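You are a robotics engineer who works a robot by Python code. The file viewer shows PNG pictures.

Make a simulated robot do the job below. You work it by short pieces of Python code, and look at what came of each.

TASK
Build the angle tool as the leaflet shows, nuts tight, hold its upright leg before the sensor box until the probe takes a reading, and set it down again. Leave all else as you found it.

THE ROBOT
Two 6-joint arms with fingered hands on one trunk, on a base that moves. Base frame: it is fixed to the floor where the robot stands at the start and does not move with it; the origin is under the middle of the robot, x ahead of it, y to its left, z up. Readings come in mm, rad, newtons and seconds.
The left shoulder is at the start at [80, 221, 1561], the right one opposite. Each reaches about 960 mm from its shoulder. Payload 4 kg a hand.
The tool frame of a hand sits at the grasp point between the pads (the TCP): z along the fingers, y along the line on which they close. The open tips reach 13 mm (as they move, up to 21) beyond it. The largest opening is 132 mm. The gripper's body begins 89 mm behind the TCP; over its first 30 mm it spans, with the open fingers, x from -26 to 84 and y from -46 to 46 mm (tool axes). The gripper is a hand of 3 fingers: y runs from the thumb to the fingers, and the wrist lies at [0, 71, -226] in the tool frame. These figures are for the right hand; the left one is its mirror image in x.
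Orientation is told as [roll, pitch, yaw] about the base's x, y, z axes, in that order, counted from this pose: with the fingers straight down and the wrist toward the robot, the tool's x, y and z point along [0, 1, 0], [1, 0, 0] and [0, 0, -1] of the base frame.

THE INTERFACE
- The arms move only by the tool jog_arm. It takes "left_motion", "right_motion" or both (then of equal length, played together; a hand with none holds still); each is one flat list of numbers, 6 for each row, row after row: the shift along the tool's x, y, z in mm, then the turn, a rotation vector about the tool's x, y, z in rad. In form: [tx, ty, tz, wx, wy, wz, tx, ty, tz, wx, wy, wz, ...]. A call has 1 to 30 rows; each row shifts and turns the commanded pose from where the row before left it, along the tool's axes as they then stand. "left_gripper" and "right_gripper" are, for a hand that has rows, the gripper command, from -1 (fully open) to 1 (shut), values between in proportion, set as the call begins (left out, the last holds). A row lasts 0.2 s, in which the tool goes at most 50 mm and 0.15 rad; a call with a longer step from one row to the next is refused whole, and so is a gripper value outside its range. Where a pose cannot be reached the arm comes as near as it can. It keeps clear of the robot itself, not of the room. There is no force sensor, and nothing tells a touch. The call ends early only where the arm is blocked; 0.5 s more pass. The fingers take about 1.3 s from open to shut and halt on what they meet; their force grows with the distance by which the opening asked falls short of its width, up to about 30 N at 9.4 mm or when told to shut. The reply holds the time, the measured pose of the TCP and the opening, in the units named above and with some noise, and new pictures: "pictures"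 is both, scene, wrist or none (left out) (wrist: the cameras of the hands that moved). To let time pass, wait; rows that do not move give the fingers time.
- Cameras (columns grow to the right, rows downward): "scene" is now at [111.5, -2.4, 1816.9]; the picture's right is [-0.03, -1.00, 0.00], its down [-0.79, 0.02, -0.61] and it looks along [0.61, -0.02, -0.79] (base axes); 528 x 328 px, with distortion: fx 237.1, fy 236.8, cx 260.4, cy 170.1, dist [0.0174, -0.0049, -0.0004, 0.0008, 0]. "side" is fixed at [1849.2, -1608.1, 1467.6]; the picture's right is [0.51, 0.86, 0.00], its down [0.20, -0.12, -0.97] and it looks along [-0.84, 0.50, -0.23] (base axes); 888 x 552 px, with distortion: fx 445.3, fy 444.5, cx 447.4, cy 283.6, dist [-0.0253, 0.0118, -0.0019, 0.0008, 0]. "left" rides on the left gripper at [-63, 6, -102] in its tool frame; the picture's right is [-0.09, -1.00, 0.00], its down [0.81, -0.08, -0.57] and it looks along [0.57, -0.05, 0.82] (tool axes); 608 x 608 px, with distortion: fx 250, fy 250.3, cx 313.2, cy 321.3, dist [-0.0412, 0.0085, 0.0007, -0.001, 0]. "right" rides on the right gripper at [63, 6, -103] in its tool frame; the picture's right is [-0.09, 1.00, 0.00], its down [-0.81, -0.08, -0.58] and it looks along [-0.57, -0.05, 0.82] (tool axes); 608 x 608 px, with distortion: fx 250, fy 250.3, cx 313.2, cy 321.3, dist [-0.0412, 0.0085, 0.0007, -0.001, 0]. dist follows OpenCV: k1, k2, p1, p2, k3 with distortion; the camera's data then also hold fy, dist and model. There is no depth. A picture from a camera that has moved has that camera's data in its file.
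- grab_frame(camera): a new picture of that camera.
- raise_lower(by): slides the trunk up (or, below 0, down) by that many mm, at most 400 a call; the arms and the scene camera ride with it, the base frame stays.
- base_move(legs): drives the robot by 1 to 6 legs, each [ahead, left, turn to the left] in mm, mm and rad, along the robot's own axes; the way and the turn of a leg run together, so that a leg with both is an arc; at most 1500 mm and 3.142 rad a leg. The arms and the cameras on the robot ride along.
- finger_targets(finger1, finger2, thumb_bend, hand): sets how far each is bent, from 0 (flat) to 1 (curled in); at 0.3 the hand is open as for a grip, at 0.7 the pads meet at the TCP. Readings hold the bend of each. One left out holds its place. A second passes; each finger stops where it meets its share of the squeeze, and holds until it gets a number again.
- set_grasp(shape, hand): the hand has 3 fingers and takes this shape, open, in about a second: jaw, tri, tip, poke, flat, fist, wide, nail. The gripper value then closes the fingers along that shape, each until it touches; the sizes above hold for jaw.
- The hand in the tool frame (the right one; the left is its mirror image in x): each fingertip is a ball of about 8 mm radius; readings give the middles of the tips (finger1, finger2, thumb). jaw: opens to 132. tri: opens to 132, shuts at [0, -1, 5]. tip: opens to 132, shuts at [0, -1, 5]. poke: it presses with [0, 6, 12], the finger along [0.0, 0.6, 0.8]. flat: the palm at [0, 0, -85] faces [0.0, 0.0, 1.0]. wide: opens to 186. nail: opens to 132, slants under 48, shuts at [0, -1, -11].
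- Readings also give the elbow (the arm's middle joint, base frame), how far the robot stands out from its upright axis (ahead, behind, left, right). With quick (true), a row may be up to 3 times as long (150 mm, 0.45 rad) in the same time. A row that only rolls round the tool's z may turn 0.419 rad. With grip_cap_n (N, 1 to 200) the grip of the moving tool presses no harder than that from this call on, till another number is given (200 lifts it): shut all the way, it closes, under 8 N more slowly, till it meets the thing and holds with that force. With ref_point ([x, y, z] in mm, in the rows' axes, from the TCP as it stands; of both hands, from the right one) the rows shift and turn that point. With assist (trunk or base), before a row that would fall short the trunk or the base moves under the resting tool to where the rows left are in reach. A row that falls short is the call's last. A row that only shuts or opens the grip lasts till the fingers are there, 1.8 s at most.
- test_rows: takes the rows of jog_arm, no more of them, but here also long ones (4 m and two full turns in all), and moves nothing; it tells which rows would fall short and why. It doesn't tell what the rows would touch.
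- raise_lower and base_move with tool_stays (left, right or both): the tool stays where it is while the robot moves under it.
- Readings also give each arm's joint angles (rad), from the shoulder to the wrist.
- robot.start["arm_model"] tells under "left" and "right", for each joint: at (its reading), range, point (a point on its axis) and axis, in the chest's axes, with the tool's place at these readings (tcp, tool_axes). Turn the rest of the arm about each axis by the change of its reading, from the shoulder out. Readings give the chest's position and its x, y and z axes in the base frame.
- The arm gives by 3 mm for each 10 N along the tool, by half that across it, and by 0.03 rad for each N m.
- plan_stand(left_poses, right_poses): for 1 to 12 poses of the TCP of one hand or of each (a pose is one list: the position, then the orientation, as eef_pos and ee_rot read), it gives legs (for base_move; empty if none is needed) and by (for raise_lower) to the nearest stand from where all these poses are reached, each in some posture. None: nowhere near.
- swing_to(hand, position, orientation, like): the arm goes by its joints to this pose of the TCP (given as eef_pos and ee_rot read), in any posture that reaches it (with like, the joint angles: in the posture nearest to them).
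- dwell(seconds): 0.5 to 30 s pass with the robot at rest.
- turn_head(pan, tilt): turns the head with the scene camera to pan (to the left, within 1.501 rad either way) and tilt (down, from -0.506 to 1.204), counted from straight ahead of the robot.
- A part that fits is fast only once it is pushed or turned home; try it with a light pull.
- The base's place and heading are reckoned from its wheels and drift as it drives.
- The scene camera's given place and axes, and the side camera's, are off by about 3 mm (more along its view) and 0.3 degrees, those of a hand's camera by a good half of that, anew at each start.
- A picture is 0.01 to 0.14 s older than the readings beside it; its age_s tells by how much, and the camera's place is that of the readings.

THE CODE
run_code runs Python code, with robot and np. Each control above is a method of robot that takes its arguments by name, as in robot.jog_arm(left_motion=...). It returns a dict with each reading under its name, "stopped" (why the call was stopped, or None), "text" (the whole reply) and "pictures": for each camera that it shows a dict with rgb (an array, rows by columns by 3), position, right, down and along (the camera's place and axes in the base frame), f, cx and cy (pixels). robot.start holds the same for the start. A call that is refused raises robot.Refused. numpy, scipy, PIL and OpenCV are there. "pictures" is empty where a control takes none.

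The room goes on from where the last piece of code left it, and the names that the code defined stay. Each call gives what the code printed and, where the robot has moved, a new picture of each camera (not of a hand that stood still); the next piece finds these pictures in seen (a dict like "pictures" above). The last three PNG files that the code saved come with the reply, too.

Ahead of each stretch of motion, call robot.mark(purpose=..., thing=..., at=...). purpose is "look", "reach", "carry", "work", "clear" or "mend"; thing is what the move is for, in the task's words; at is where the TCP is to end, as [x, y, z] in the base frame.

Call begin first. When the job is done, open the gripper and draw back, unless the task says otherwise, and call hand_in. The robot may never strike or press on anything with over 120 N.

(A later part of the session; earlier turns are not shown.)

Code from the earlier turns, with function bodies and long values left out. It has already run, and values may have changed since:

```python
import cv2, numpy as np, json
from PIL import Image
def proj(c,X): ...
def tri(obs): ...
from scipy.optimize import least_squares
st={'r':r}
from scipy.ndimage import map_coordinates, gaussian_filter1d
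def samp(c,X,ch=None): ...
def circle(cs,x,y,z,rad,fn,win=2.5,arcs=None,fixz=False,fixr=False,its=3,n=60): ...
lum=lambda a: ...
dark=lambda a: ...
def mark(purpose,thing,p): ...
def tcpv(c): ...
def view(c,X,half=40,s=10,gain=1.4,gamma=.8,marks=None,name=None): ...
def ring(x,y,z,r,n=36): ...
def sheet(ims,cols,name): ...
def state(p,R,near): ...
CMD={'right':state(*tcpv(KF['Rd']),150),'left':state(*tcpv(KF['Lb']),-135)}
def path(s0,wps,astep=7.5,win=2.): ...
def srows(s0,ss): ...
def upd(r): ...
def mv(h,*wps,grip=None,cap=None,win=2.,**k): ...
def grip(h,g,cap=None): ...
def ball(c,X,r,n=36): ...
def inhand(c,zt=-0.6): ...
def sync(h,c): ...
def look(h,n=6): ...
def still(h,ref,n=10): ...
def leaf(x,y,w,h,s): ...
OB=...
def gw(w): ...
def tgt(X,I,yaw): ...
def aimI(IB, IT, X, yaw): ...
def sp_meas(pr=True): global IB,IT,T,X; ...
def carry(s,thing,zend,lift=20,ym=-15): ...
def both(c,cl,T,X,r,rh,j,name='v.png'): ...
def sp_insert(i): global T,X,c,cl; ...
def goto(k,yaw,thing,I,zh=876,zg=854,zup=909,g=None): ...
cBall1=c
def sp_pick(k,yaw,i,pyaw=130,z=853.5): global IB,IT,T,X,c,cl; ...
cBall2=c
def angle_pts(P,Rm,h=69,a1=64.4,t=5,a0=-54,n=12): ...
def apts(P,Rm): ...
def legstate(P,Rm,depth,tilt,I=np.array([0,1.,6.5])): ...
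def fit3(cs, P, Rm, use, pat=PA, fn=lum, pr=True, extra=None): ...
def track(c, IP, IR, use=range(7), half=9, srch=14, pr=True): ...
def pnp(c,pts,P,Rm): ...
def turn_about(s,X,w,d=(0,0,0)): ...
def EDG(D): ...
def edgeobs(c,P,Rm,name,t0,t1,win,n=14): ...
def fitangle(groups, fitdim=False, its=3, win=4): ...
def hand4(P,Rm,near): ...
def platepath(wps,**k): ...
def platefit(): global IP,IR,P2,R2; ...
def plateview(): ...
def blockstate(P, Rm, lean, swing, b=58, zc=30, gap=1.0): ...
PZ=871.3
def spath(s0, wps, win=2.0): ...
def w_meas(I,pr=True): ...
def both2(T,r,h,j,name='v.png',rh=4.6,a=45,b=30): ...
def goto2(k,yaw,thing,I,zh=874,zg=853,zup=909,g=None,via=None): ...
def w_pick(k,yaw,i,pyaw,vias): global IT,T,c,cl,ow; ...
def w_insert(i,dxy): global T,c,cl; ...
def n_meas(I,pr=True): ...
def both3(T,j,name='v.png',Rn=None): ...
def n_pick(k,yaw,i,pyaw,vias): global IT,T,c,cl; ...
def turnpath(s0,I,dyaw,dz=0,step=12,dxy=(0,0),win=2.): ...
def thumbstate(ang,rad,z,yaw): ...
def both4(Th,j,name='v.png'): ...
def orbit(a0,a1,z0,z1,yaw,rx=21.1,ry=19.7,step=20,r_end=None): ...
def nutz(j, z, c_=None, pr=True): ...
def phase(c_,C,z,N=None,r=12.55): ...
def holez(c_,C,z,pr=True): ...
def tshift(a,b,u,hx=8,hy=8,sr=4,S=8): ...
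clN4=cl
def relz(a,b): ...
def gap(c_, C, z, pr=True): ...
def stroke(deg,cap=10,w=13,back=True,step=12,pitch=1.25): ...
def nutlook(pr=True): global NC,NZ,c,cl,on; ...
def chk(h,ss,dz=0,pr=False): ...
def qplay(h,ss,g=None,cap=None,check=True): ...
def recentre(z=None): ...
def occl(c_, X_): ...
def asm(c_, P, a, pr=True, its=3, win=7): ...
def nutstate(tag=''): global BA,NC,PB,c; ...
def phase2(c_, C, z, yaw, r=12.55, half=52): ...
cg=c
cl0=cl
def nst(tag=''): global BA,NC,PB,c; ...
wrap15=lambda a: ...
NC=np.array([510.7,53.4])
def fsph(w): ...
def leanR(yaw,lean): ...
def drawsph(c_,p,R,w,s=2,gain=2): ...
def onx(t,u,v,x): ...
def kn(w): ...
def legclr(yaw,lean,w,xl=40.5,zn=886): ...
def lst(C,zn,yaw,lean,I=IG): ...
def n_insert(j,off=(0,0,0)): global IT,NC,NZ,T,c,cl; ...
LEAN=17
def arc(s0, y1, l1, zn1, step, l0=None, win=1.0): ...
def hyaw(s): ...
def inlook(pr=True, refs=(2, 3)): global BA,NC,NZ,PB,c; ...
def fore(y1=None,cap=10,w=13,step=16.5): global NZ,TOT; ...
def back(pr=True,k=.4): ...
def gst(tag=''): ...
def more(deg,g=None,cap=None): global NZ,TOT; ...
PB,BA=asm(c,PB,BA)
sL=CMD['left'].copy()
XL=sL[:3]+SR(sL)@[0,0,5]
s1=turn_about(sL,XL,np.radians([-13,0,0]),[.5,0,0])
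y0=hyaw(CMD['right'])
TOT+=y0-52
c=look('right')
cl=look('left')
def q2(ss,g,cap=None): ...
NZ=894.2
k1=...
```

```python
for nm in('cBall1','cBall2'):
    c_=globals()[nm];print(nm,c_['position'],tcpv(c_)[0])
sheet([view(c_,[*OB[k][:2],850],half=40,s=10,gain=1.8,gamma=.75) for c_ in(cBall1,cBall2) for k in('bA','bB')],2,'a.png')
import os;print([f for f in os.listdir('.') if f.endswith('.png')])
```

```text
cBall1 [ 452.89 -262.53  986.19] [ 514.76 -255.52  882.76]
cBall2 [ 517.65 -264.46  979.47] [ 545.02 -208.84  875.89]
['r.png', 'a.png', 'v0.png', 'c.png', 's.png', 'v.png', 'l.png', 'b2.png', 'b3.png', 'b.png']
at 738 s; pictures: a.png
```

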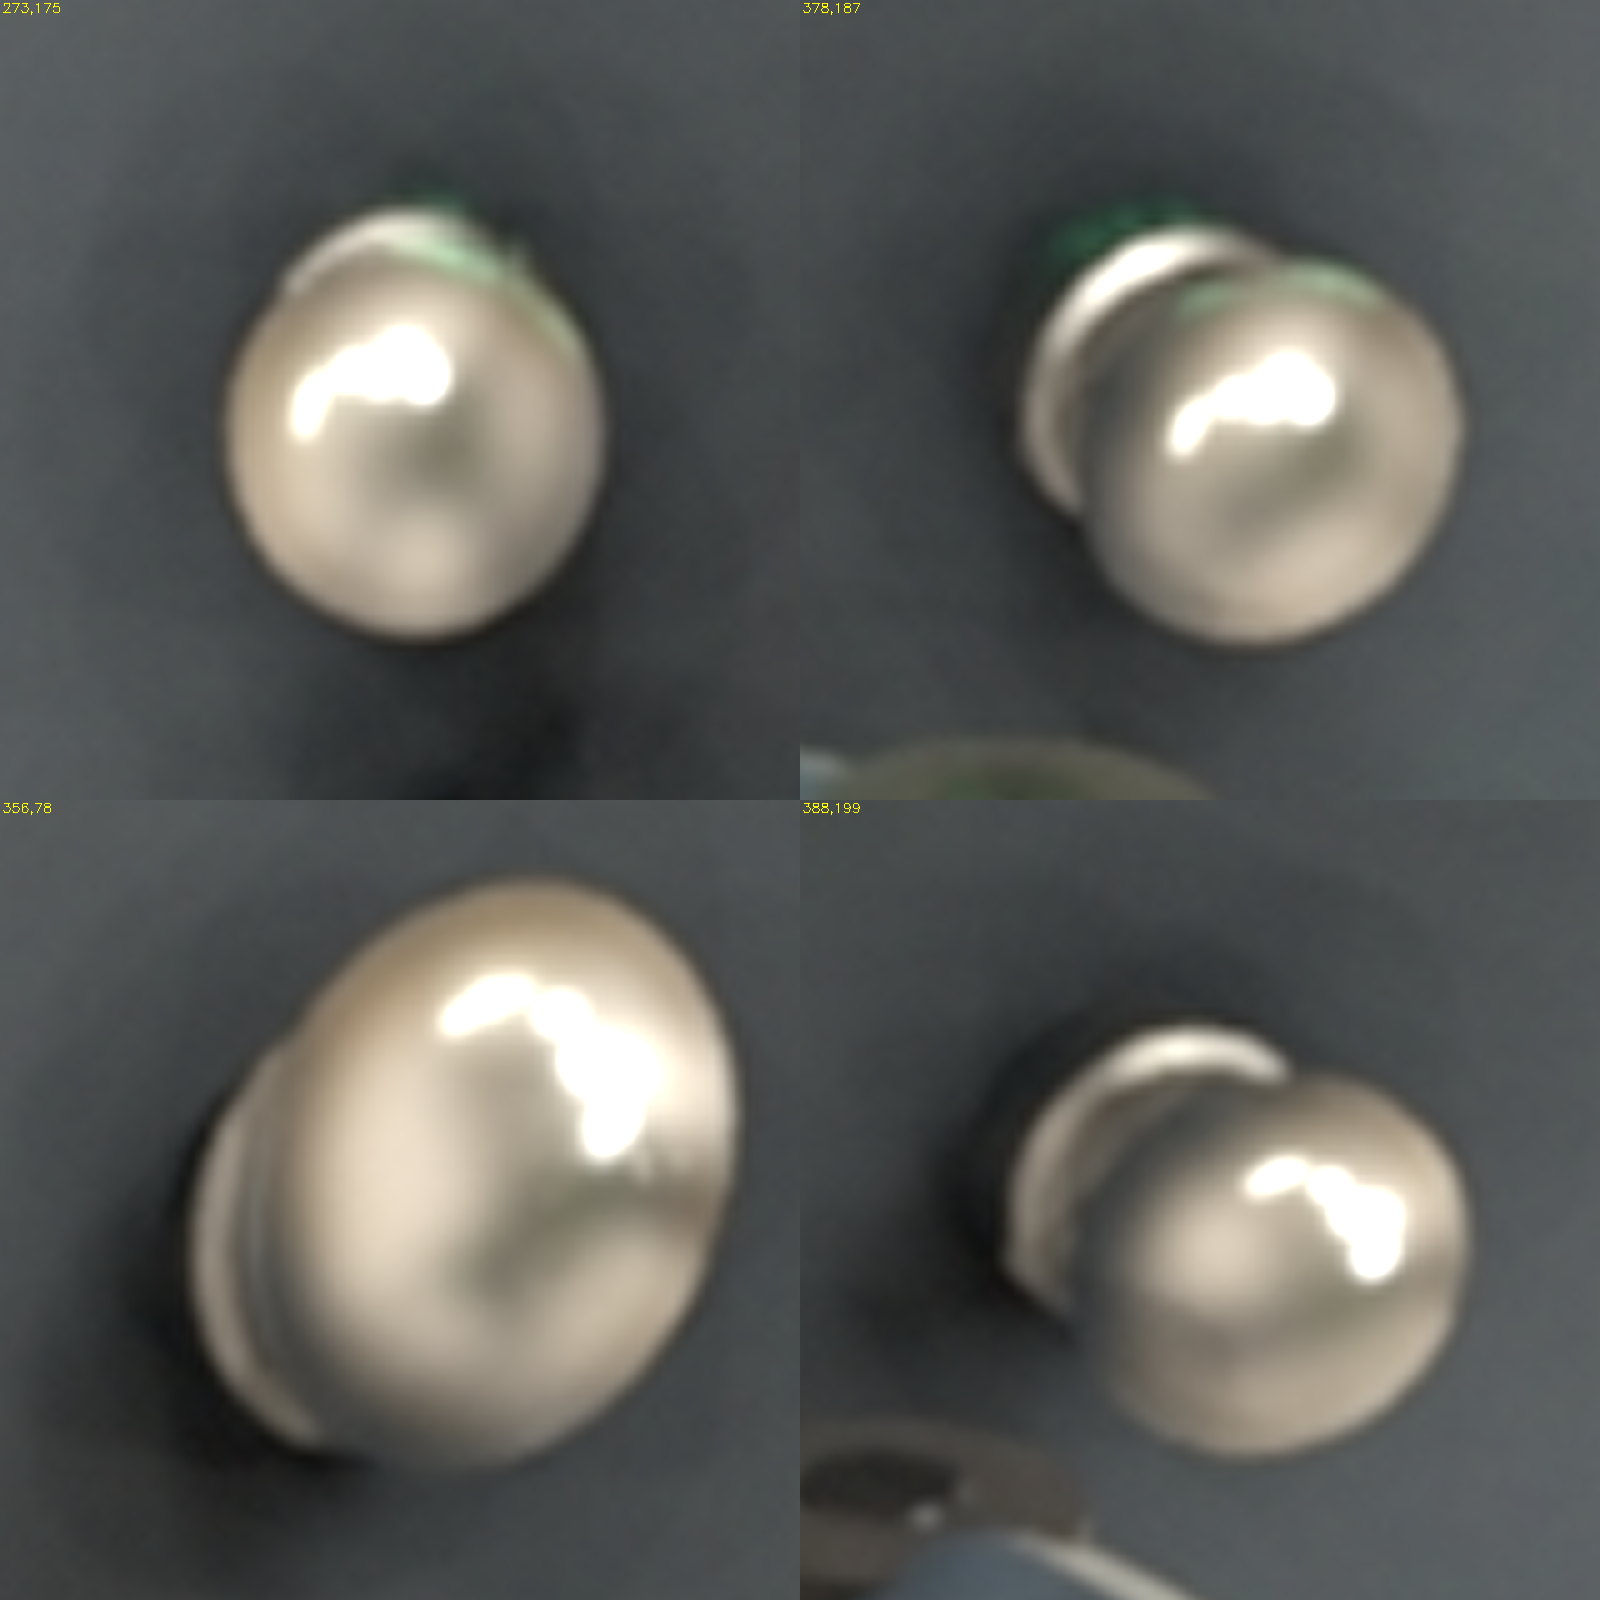

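```python
def balledge(c_,X,r,win=2.,n=48,fn=None):
    d=X-c_['position'];L=np.linalg.norm(d);d/=L;a=np.cross(d,[0.3,0.1,1]);a/=np.linalg.norm(a);b=np.cross(d,a);t=np.linspace(0,2*np.pi,n,endpoint=False);rr=r+np.linspace(-win,win,41)
    U=np.cos(t)[:,None]*a+np.sin(t)[:,None]*b;P_=X+U[:,None,:]*rr[None,:,None];f=samp(c_,P_);f=np.log(f[...,0]+15) if fn is None else fn(f)
    g=-gaussian_filter1d(f,2,axis=1,order=1,mode='nearest');i=g.argmax(1);ok=(i>1)&(i<39)&(g.max(1)>.35*np.median(g.max(1)))
    E=(X+U*rr[i][:,None])[ok]-c_['position'];return E/np.linalg.norm(E,axis=1,keepdims=True)
def fitball(cs,X,r,fixr=False,fixz=False,win=2.):
    X=np.array(X,float)
    for it in range(3):
        E=[(c_['position'],balledge(c_,X,r,win if it==0 else 1.)) for c_ in cs];z0,r0=X[2],r
        def res(p): return np.concatenate([np.linalg.norm(np.cross(e_,p[:3]-o),axis=1)-p[3] for o,e_ in E]+[[(p[3]-r0)*(30 if fixr else 1e-3),(p[2]-z0)*(30 if fixz else 1e-3)]])
        s=least_squares(res,[*X,r],loss='cauchy',f_scale=.12);X,r=s.x[:3],s.x[3]
    return np.r_[X,r,np.median(np.abs(s.fun))]
BALL={}
for k,uv in(('bA',((273+41.5,175+43.7),(356+49,78+37.5))),('bB',((378+47,187+45.5),(388+47,199+46.5)))):
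    X_,e_=tri([(cBall1,*uv[0]),(cBall2,*uv[1])]);BALL[k]=fitball([cBall1,cBall2],X_,8.7);print(k,X_,e_,BALL[k])
    print('collar',circle([cBall1,cBall2],*BALL[k][:2],841,8.5,lum,win=2.5))
ims=[view(c_,BALL[k][:3],half=40,s=7,gain=1.8,gamma=.75,marks=[ball(c_,BALL[k][:3],BALL[k][3]),(ring(*BALL[k][:2],841,8.5),(255,0,0))]) for c_ in(cBall1,cBall2) for k in('bA','bB')]
ims+=[view(c_,[481,-231,850],half=28,s=10,gain=2.2,gamma=.75,marks=[ball(c_,BALL['bB'][:3],BALL['bB'][3],12),(ring(*BALL['bB'][:2],841,8.5)[::3],(255,0,0))]) for c_ in(clN4,cg)]
sheet(ims,3,'a.png');Image.fromarray(leaf(0,0,1496,1020,1.1)).save('b.png')
```

```text
bA [ 481.03 -258.59  860.05] [0.2, 0.2] [ 481.37 -258.53  858.25    9.22    0.08]
collar [ 479.78 -258.28  836.8    10.04    0.3    74.  ]
bB [ 480.92 -202.8   859.72] [0.2, 0.2] [ 481.08 -202.87  858.74    9.09    0.08]
collar [ 479.93 -203.41  835.62    8.25    0.36   94.  ]
Traceback (most recent call last):
  File "code222", line 18, in <module>
    ims+=[view(c_,[481,-231,850],half=28,s=10,gain=2.2,gamma=.75,marks=[ball(c_,BALL['bB'][:3],BALL['bB'][3],12),(ring(*BALL['bB'][:2],841,8.5)[::3],(255,0,0))]) for c_ in(clN4,cg)]
          ~~~~^^^^^^^^^^^^^^^^^^^^^^^^^^^^^^^^^^^^^^^^^^^^^^^^^^^^^^^^^^^^^^^^^^^^^^^^^^^^^^^^^^^^^^^^^^^^^^^^^^^^^^^^^^^^^^^^^^^^^^^^^^^^^^^^^^^^^^^^^^^^^^^^^^^
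  File "code24", line 9, in view
    for a,b in uv: cv2.circle(im,(int(round(M_[0]@[a,b,1])),int(round(M_[1]@[a,b,1]))),1,col,-1)
                   ~~~~~~~~~~^^^^^^^^^^^^^^^^^^^^^^^^^^^^^^^^^^^^^^^^^^^^^^^^^^^^^^^^^^^^^^^^^^^
cv2.error: OpenCV(4.12.0) :-1: error: (-5:Bad argument) in function 'circle'
> Overload resolution failed:
>  - Can't parse 'center'. Sequence item with index 0 has a wrong type
>  - Can't parse 'center'. Sequence item with index 0 has a wrong type
at 738 s; pictures: none, as the robot has not moved
```

```python
ims=ims[:4]
for nm in ['clN0','clN1','clN2','clN3','clN4','cl0','cg','cN0','cN2','cAng','cRef','cW0','cW1','cThr','g0','g1','g2','g3','g4','g5','Ra','Rb','Re']:
    c_=globals()[nm];X_=np.array([481,-203,850.]);d=X_-c_['position']
    if d@c_['along']>0:
        u=proj(c_,X_)
        if 20<u[0]<590 and 20<u[1]<590: print(nm,u.round(),'dist %.0f elev %.0f'%(np.linalg.norm(d),np.degrees(np.arcsin(-d[2]/np.linalg.norm(d)))))
ims+=[view(c_,[481,-231,850],half=20,s=14,gain=2.2,gamma=.75,marks=[ball(c_,BALL['bB'][:3],BALL['bB'][3],12),(ring(*BALL['bB'][:2],841,8.5)[::3],(255,0,0))]) for c_ in(clN4,cl0)]
sheet(ims,3,'a.png');Image.fromarray(leaf(0,0,1496,1020,1.1)).save('b.png')
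```

```text
clN0 [205. 134.] dist 472 elev 13
clN1 [205. 134.] dist 472 elev 13
clN2 [205. 134.] dist 472 elev 13
clN3 [205. 134.] dist 472 elev 13
clN4 [205. 134.] dist 472 elev 13
cl0 [205. 134.] dist 472 elev 13
at 738 s; pictures: a.png, b.png
```

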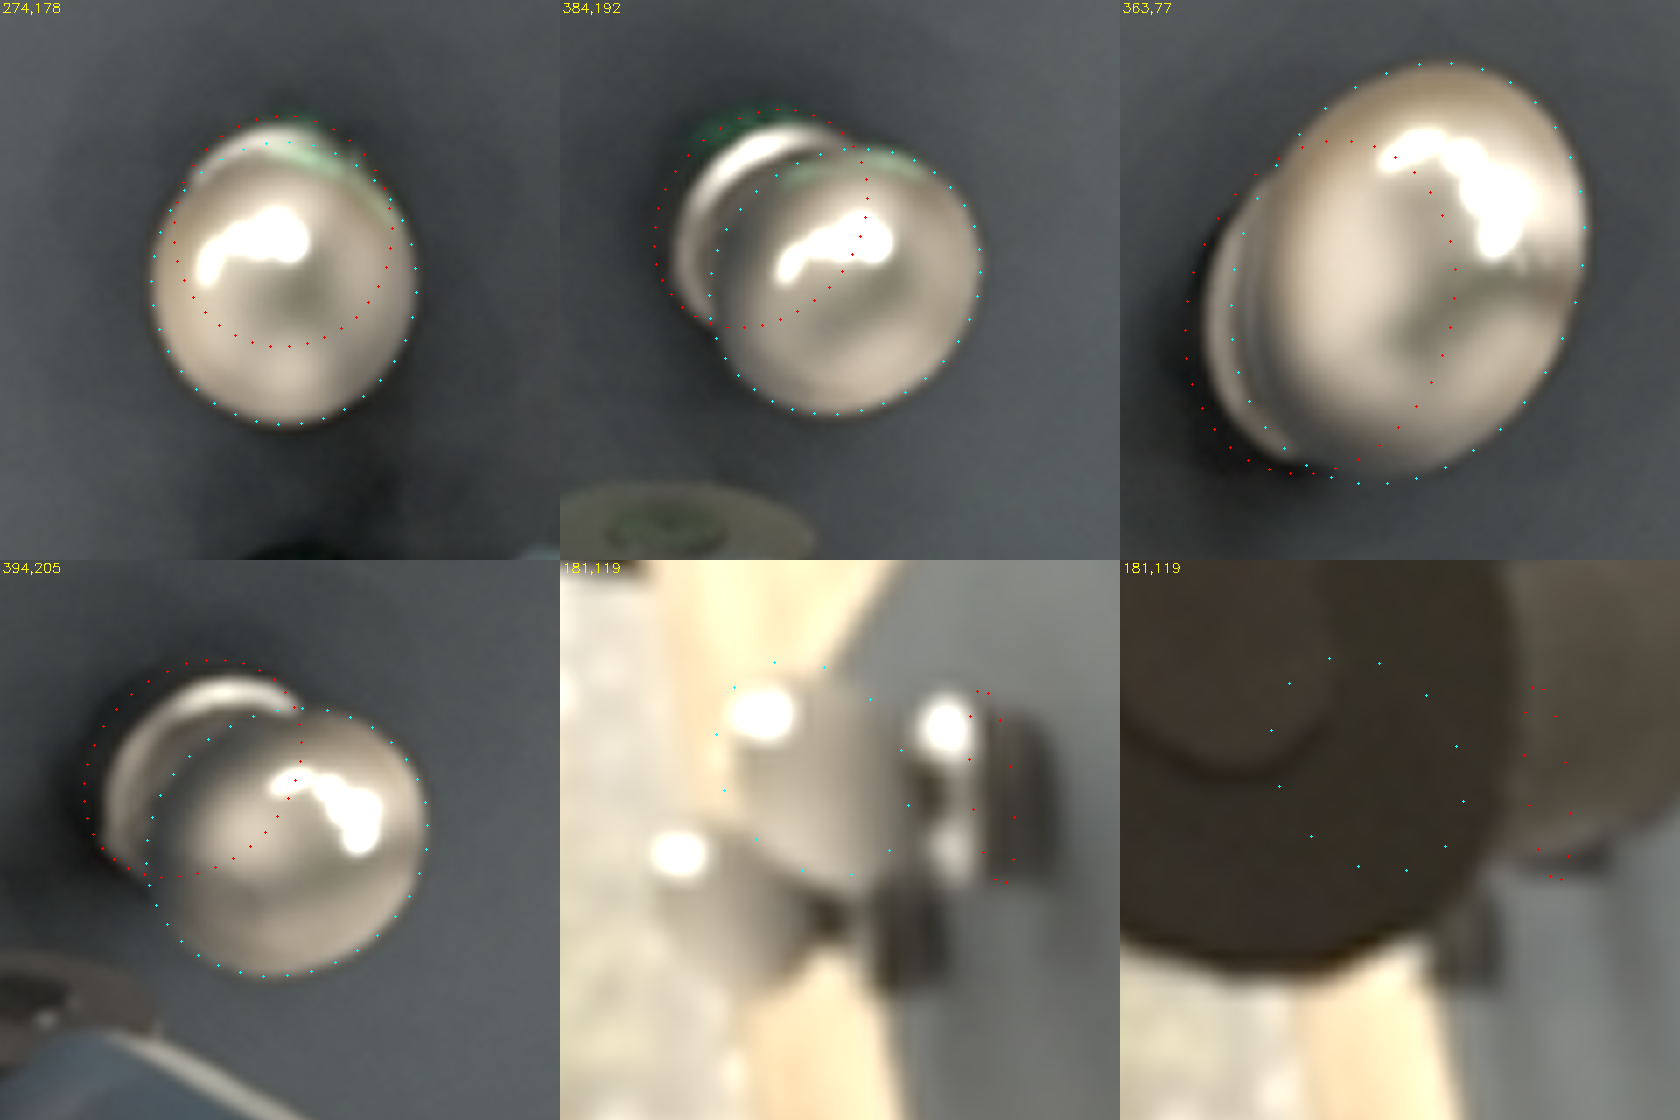

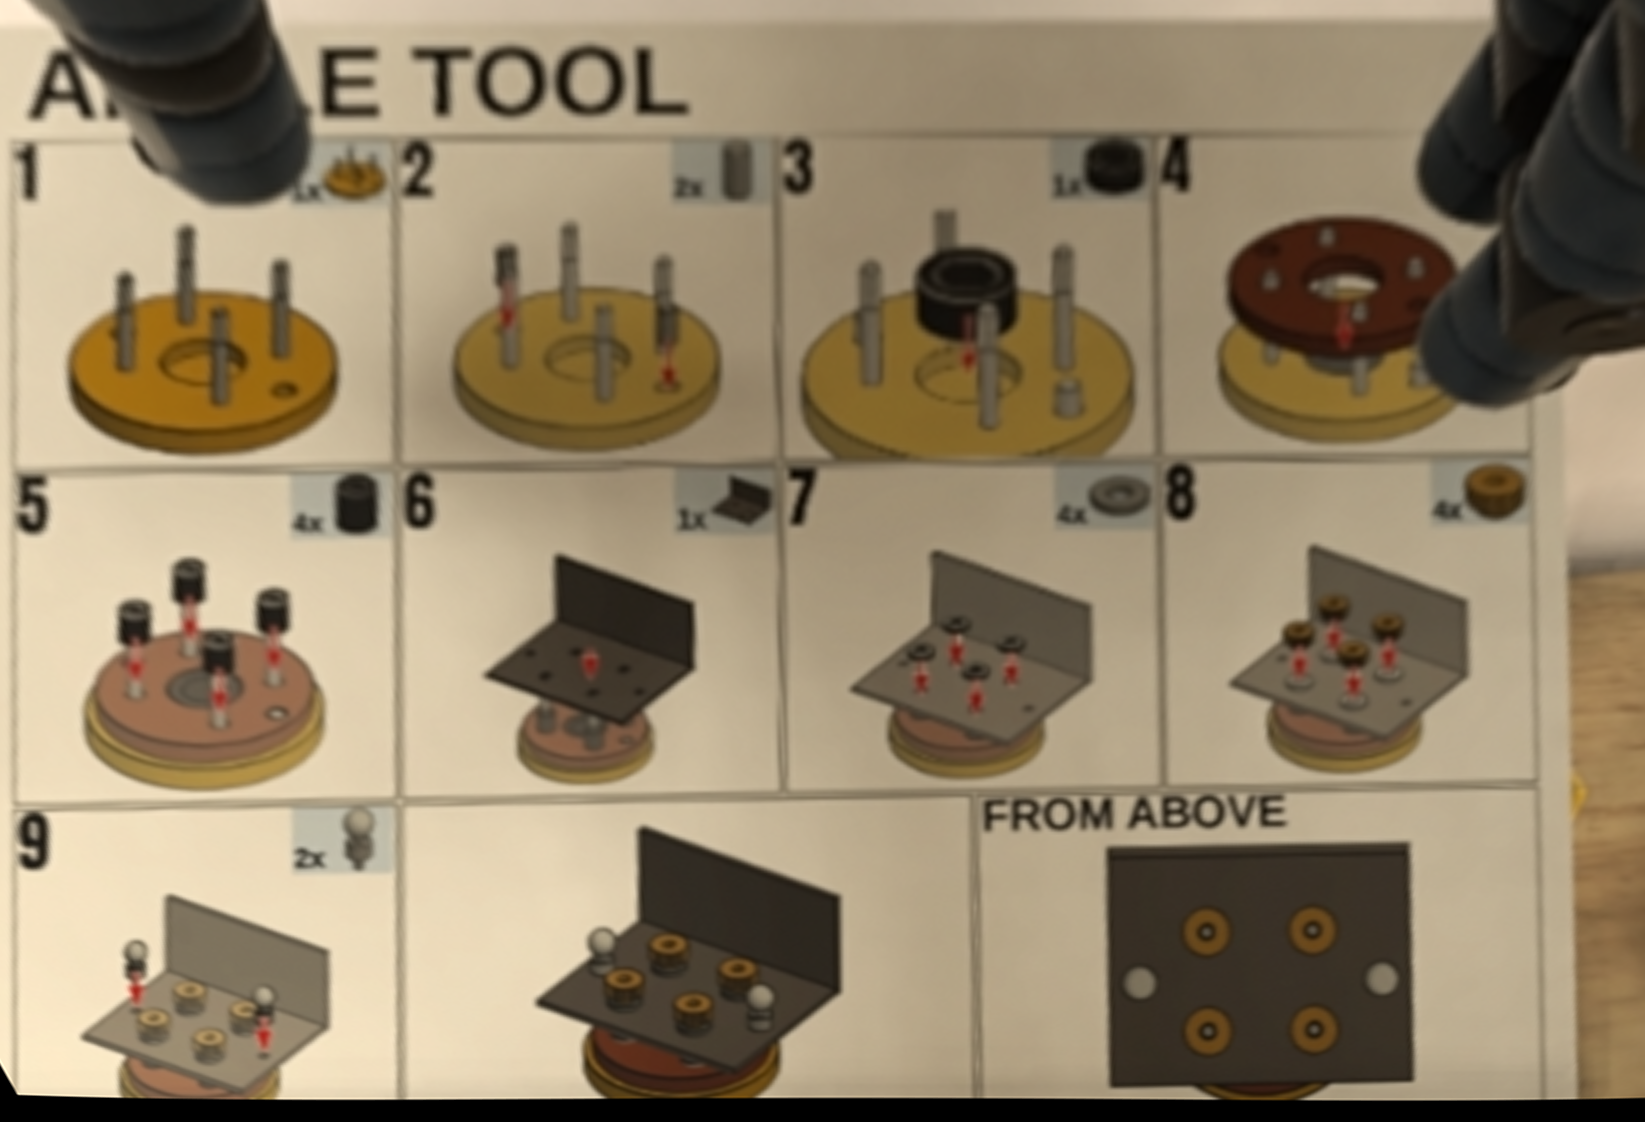

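```python
IBL=np.array([-.4,4.0,6.5]);NC0=NC.copy()
mark('clear','knurled nut',[*NC,913]);grip('right',gw(31))
c=look('right');s=state(*tcpv(c),CMD['right'][3]);CMD['right']=CMD['right']+.6*(s-CMD['right'])
inlook();HL=[PB[:2]+sg*64*np.array([-np.sin(np.radians(BA)),np.cos(np.radians(BA))]) for sg in(1,-1)]
print('left hole',HL[0],circle(c,*HL[0],PZ,3.2,dark,fixz=True,win=2))
sB=tgt([*BALL['bB'][:2],880],IBL,125);mark('reach','ball pin',[*sB[:2],865])
mv('right',dict(p=lst(NC,897,70,16),v=12),dict(p=lst(NC,907.5,82,12),v=14),dict(p=[540,40,916,100,0,0],v=40),dict(p=[490,-130,908,120,0,0],v=48),dict(p=sB+[0,4,10,0,0,0],v=40),dict(p=sB,v=12),grip=gw(27))
c=look('right');k='bB';b=fitball([c],BALL[k][:3],9.05,fixr=True);print(b,fitball([c,cBall1,cBall2],BALL[k][:3],9.05))
view(c,b[:3],half=50,s=9,gain=1.8,gamma=.75,marks=[ball(c,b[:3],b[3]),(ring(*b[:2],843,7.5),(255,0,0))],name='a.png');
```

```text
right t 739.8 cmd [560.38 105.99 891.39  65.07  -7.08 -15.47] read-cmd [ 0.72 -0.14 -0.59  0.11  0.04  0.13] w 29.5 tips [[11.7, 16.4, 3.4], [-12.8, 22.4, 3.8], [0.1, -19.8, 3.1]]
loc n 240 err [0.04 0.15] sd [0.11 0.24 0.16 1.1  0.83 0.55]
vis right [559.35 106.14 890.05] [-16.82  -0.07  66.14] d [-0.65 -0.16 -0.48  0.98  0.35  0.04]
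TOT 1468  top 889.86 (count 890.15) nut [564.87 107.73] plate [538.23  80.85] -1.66 span 55.5 I [-3.09  3.44  5.37] r [np.float64(12.58), np.float64(12.53), np.float64(12.58)]
left hole [540.09 144.83] [540.93 144.32 871.3    3.45   0.1   40.  ]
right t 746.6 cmd [ 483.05 -206.37  886.5   125.      0.      0.  ] read-cmd [ 0.73 -0.5   0.4   0.08  0.13  0.02] w 27.7 tips [[12.3, 21.7, 5.1], [-12.0, 21.2, 5.2], [-0.6, -22.4, 4.0]]
loc n 324 err [0.04 0.08] sd [0.06 0.1  0.05 0.37 0.31 0.17]
vis right [ 483.4  -206.78  886.57] [ -0.07  -0.14 124.97] d [-0.03 -0.71 -0.41  0.2  -1.26 -0.24]
[ 480.4  -203.27  860.69    9.05    0.11] [ 481.11 -202.9   858.88    9.08    0.09]
at 748 s; pictures: scene, right, side, a.png
```

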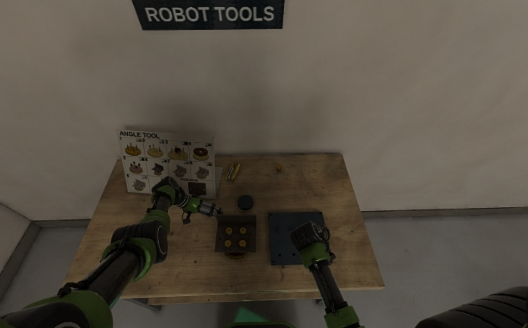

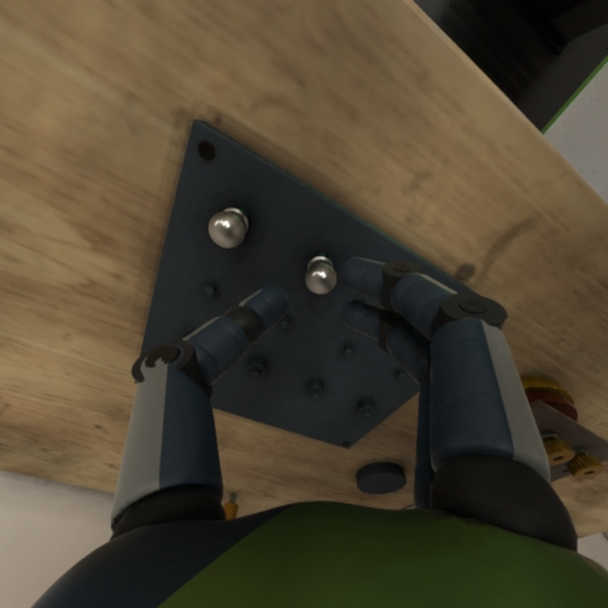

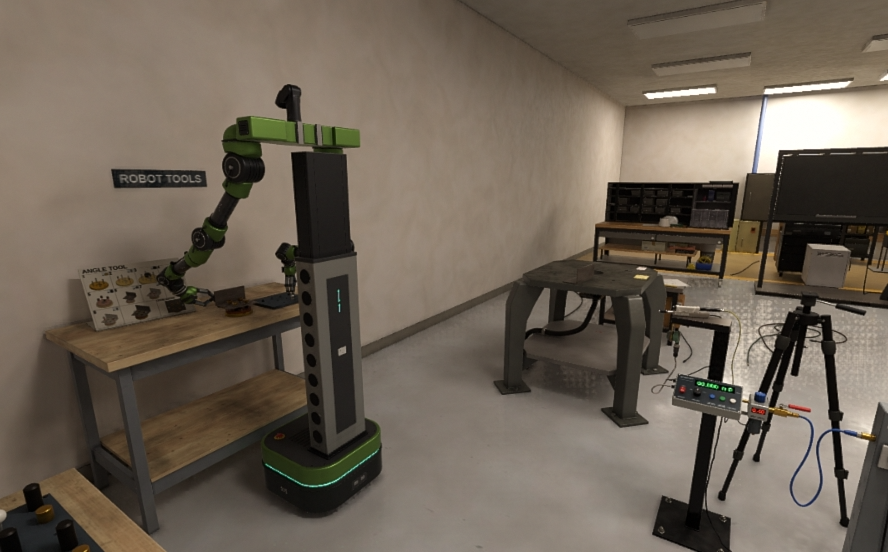

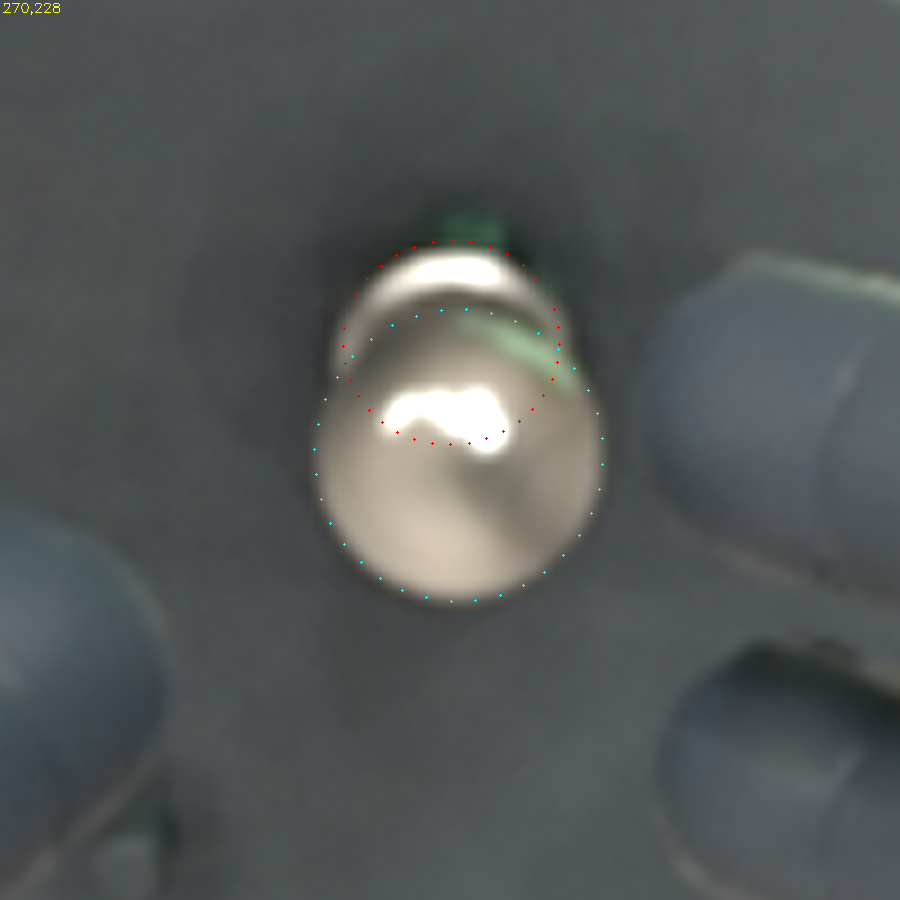

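```python
def b_pick(X,yaw):
    global c,IBc,cP0,X0b
    sync('right',c);mv('right',dict(p=tgt(X,IBL,yaw)+[0,0,.4,0,0,0],v=10))
    c=look('right');b=fitball([c],X,9.05,fixr=True,fixz=True);p,R=tcpv(c);I=R.T@(b[:3]-p);print('open',b,I)
    if np.linalg.norm((I-IBL)*[1,.6,.7])>.9:
        mv('right',dict(d=R@(I-IBL)*.85,v=3),win=1.);c=look('right');b=fitball([c],X,9.05,fixr=True,fixz=True);p,R=tcpv(c);print('centred',R.T@(b[:3]-p))
    cP0=c;X0b=b[:3].copy();grip('right',gw(5),6)
    c=look('right');p,R=tcpv(c);b=fitball([c],b[:3],9.05,fixr=True,fixz=True);IBc=R.T@(b[:3]-p);print('held',b,IBc)
    sheet([view(c_,X0b,half=45,s=9,gain=1.8,gamma=.75,marks=[ball(c_,X0b,9.05),(ring(*X0b[:2],843.5,7.5),(255,0,0))]) for c_ in(cP0,c)],2,'a.png')
b_pick(np.array([481.0,-202.95,859.2]),125)
```

```text
right t 750.8 cmd [ 482.97 -206.46  866.1   125.      0.      0.  ] read-cmd [ 0.99 -0.29 -0.2  -0.04  0.21  0.  ] w 27.7 tips [[12.3, 21.7, 5.1], [-12.0, 21.2, 5.2], [-0.6, -22.4, 4.0]]
loc n 262 err [0.04 0.08] sd [0.06 0.11 0.05 0.47 0.33 0.2 ]
vis right [ 483.27 -206.68  866.7 ] [ -0.09  -0.15 124.95] d [-0.72  0.6  -0.39 -1.15  0.45 -1.27]
open [ 481.03 -202.96  859.2     9.05    0.14] [-0.28  4.31  7.51]
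right t 755.1 cmd [ 482.97 -206.46  866.1   125.      0.      0.  ] read-cmd [ 0.9  -0.24 -0.2   0.02  0.22  0.08] w 10.2 tips [[11.7, 12.4, 4.6], [-12.1, 11.7, 5.4], [0.1, -13.7, 3.4]]
loc n 296 err [0.05 0.09] sd [0.05 0.11 0.05 0.43 0.27 0.19]
vis right [ 483.3  -206.64  866.82] [ -0.09  -0.14 124.96] d [-0.71  0.63 -0.4  -1.29  0.51 -1.17]
held [ 481.18 -204.19  859.2     9.05    0.13] [0.35 3.21 7.63]
at 756 s; pictures: scene, right, side, a.png
```

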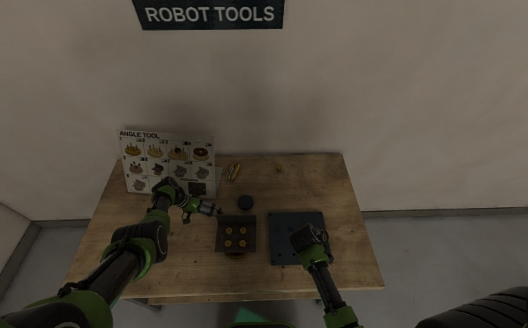

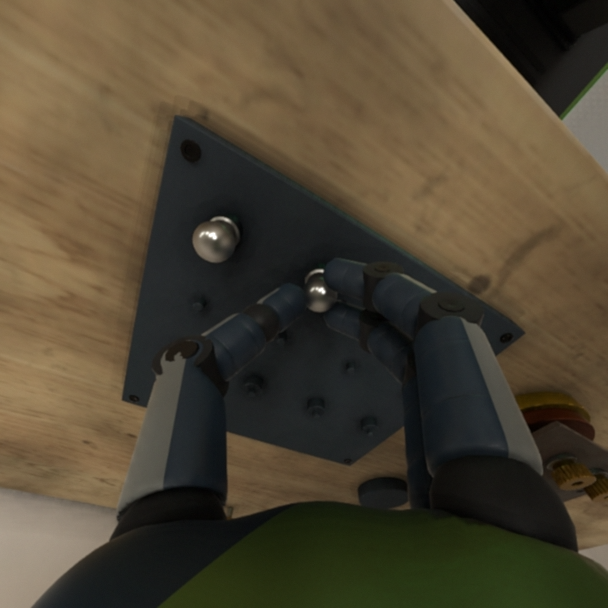

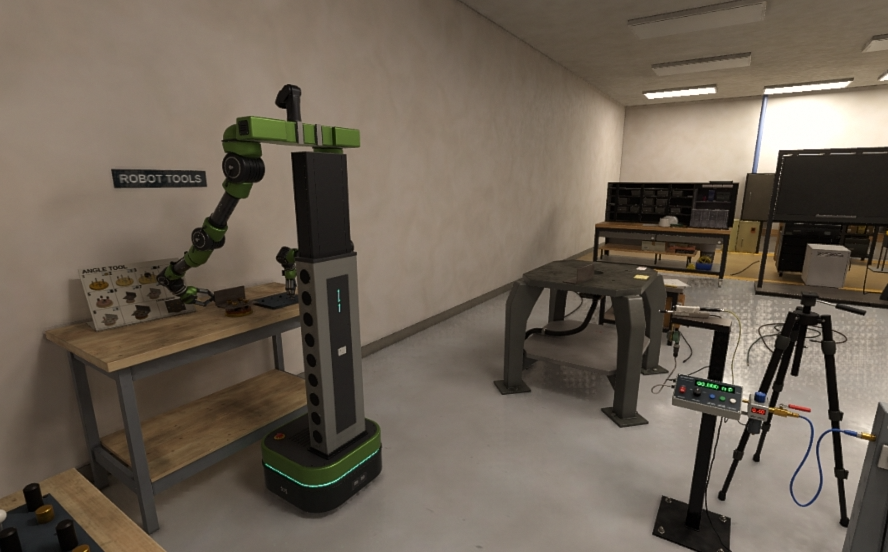

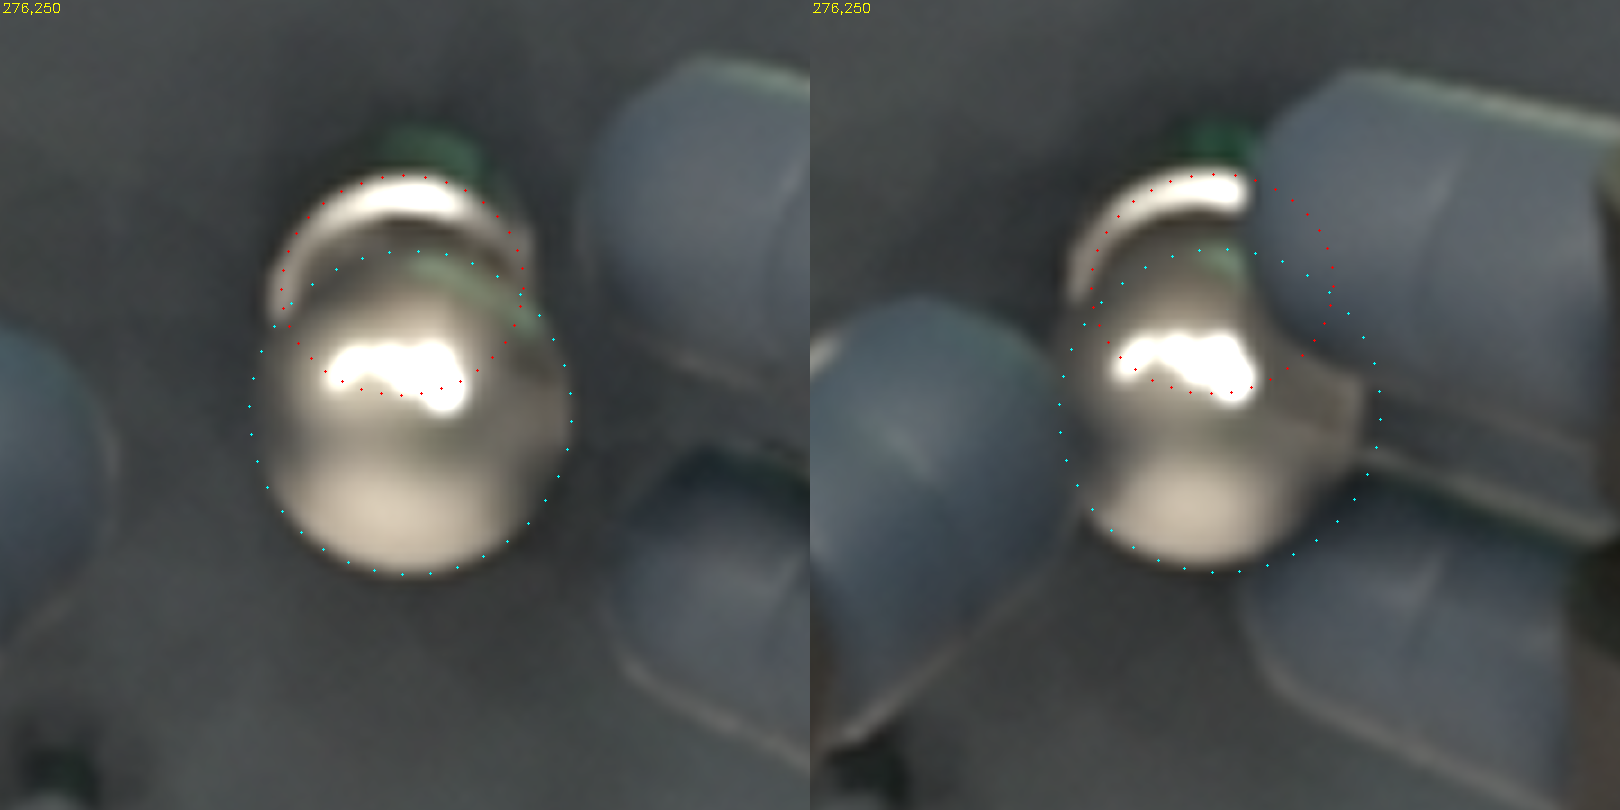

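```python
mark('carry','ball pin',[*HL[0],901]);mv('right',dict(d=[0,0,26],v=9))
c=look('right');cl=look('left');p,R=tcpv(c);t=inhand(c);F_=np.array([1,-1,-1.])
b=fitball([t],IBc*F_,9.05,fixr=True,fixz=True);IBc=b[:3]*F_;Xb=p+R@IBc;print(IBc,Xb)
sheet([view(c,Xb,half=45,s=9,gain=1.8,gamma=.75,marks=[ball(c,Xb,9.05),(ring(*Xb[:2],Xb[2]-15.7,7.8),(255,0,0)),(ring(*Xb[:2],Xb[2]-32,3),(0,255,0))]),view(cl,Xb-[0,0,12],half=18,s=22,gain=2.2,gamma=.75,marks=[ball(cl,Xb,9.05),(ring(*Xb[:2],Xb[2]-32,3),(0,255,0)),(ring(*Xb[:2],Xb[2]-23,7.8),(255,0,0))])],2,'a.png');
```

```text
right t 757.8 cmd [ 482.97 -206.46  892.1   125.      0.      0.  ] read-cmd [ 0.88 -0.91 -1.    0.02  0.22  0.08] w 8.8 tips [[11.7, 12.4, 4.6], [-12.8, 11.2, 5.7], [-0.3, -13.0, 3.9]]
loc n 352 err [0.04 0.09] sd [0.06 0.09 0.05 0.32 0.29 0.16]
vis right [ 483.03 -206.21  891.94] [ -0.07  -0.13 124.96] d [ 0.26  0.27  0.28  1.5  -0.32  0.19]
loc n 153 err [0.06 0.16] sd [0.23 0.2  0.2  1.23 1.62 1.  ]
vis left [635.14 147.39 894.47] [   7.45  -69.4  -110.24] d [-0.3  -0.05 -2.87  1.2   0.53  0.65]
[0.8  3.54 7.63] [ 480.35 -203.75  884.32]
at 762 s; pictures: scene, right, side, a.png
```

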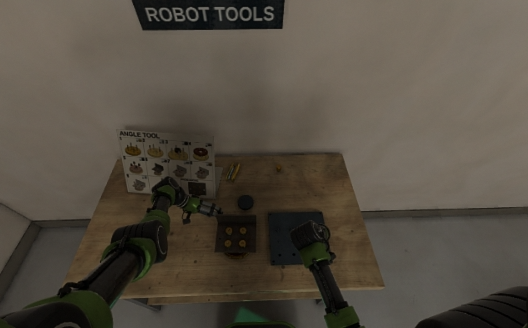

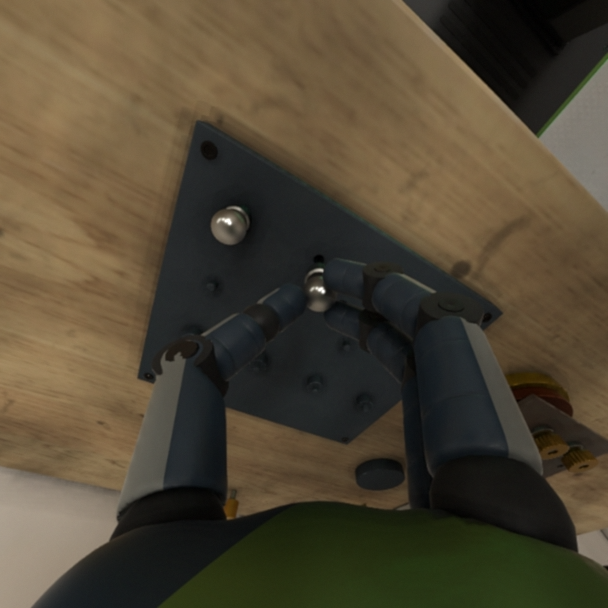

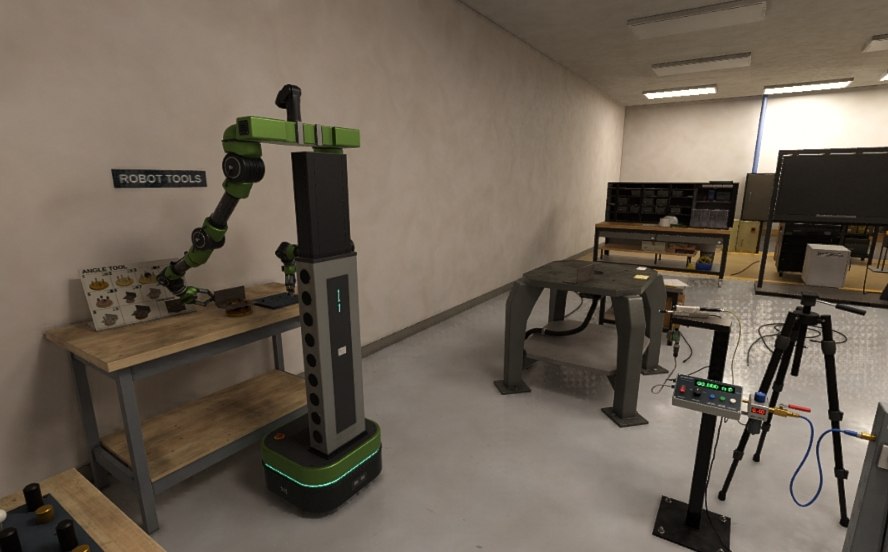

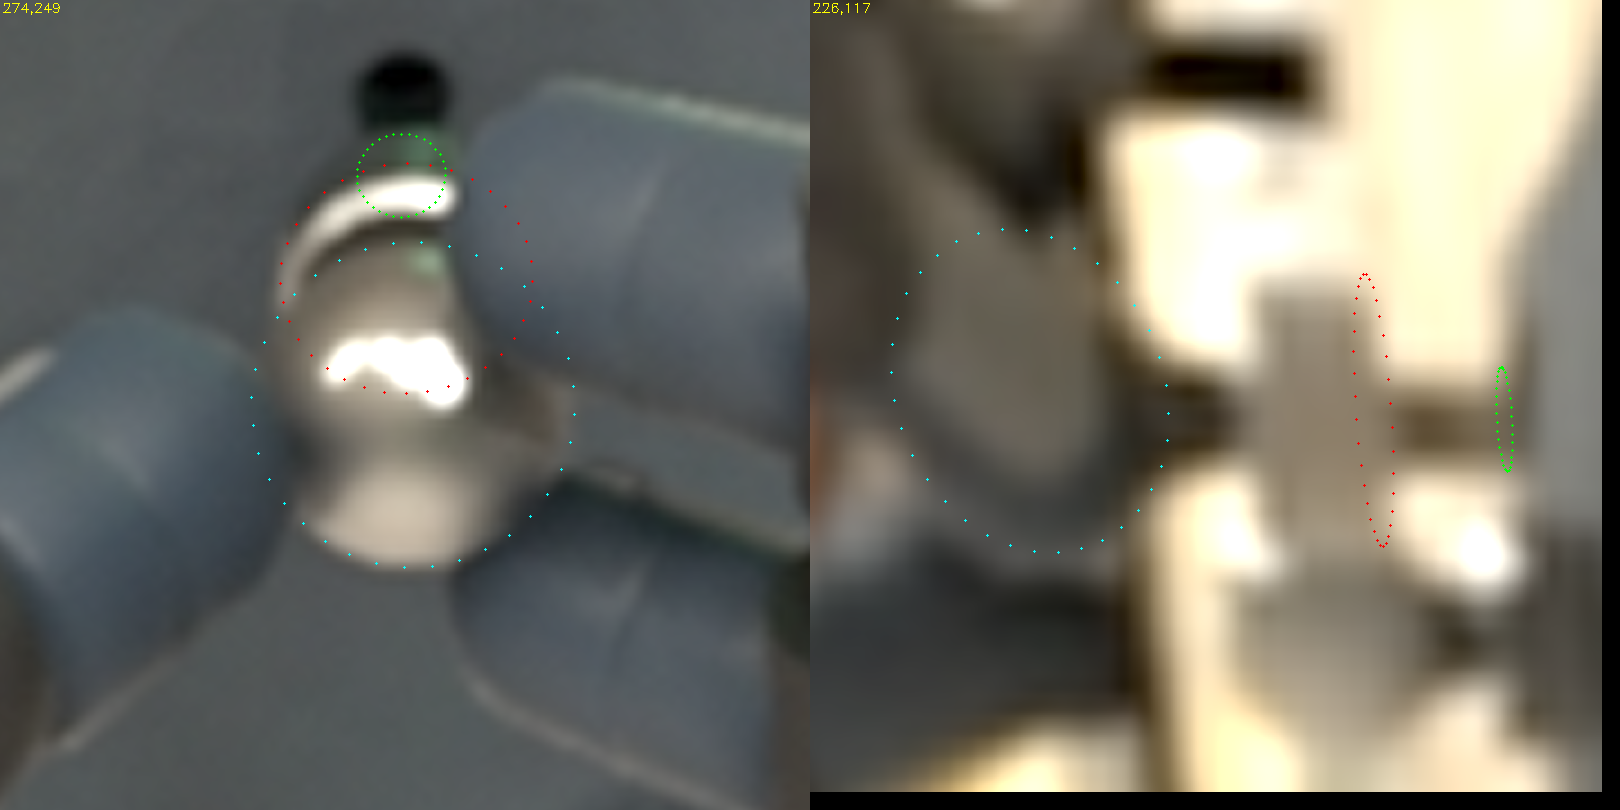

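```python
sync('right',c);HL[0]=np.array([540.7,144.4])
for yaw in (125,140,155,170):
    s=tgt([*HL[0],912],IBc,yaw);ss=path(CMD['right'],[dict(p=[490,-140,935,125+(yaw-125)*.2,0,0],v=42),dict(p=[525,95,938,yaw,0,0],v=45),dict(p=s+[0,-3,12,0,0,0],v=30),dict(p=s,v=8)])
    t=robot.test_rows(right_motion=srows(CMD['right'],ss+[s-[0,0,20,0,0,0]]));print(yaw,len(ss),t['text'].split('\n')[0][:200])
```

```text
125 13 every row is in reach
140 13 every row is in reach
155 13 every row is in reach
170 13 every row is in reach
at 764 s; pictures: scene, side
```

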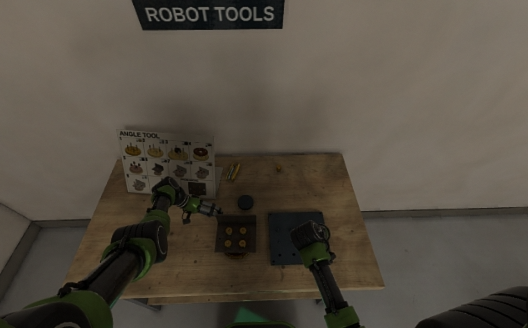

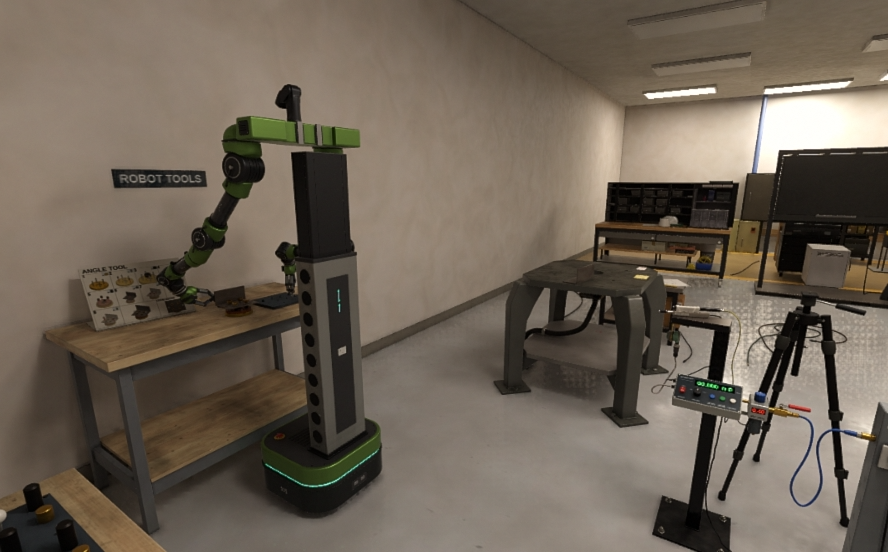

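```python
yaw=140;s=tgt([*HL[0],911],IBc,yaw)
mv('right',dict(p=[490,-140,936,128,0,0],v=42),dict(p=[527,100,939,yaw,0,0],v=45),dict(p=s+[0,-3,12,0,0,0],v=28),dict(p=s,v=7))
def b_look(H):
    global c,cl,IBc,Xb
    c=look('right');cl=still('left',cl);p,R=tcpv(c);t=inhand(c);b=fitball([t],IBc*F_,9.05,fixr=True,fixz=True);IBc=b[:3]*F_;Xb=p+R@IBc;print('ball in hand',IBc,'at',Xb,'off',Xb[:2]-H)
    mk=lambda c_:[ball(c_,Xb,9.05),(ring(*Xb[:2],Xb[2]-15.7,7.8),(255,0,0)),(ring(*Xb[:2],Xb[2]-23,7.8),(255,128,0)),(ring(*Xb[:2],Xb[2]-32,3),(0,255,0)),(ring(*H,PZ,3.4),(255,0,255))]
    sheet([view(c,Xb-[0,0,10],half=45,s=9,gain=1.8,gamma=.75,marks=mk(c)),view(cl,Xb-[0,0,20],half=58 if H[1]>80 else 36,s=7 if H[1]>80 else 11,gain=2.4,gamma=.7,marks=mk(cl))],2,'a.png')
b_look(HL[0])
```

```text
right t 769.0 cmd [543.93 142.74 918.63 140.     0.     0.  ] read-cmd [-0.1  -0.57 -1.93 -0.08 -0.27 -0.23] w 9.6 tips [[12.0, 12.7, 5.3], [-12.8, 11.2, 5.7], [-0.3, -13.0, 3.9]]
loc n 431 err [0.04 0.09] sd [0.09 0.05 0.07 0.25 0.3  0.14]
vis right [543.62 142.27 917.74] [ -0.05   0.33 139.94] d [ 0.05 -0.43  0.88  0.24 -0.51  2.82]
ball in hand [0.94 3.19 7.63] at [540.62 143.58 910.09] off [-0.08 -0.82]
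at 773 s; pictures: scene, right, side, a.png
```

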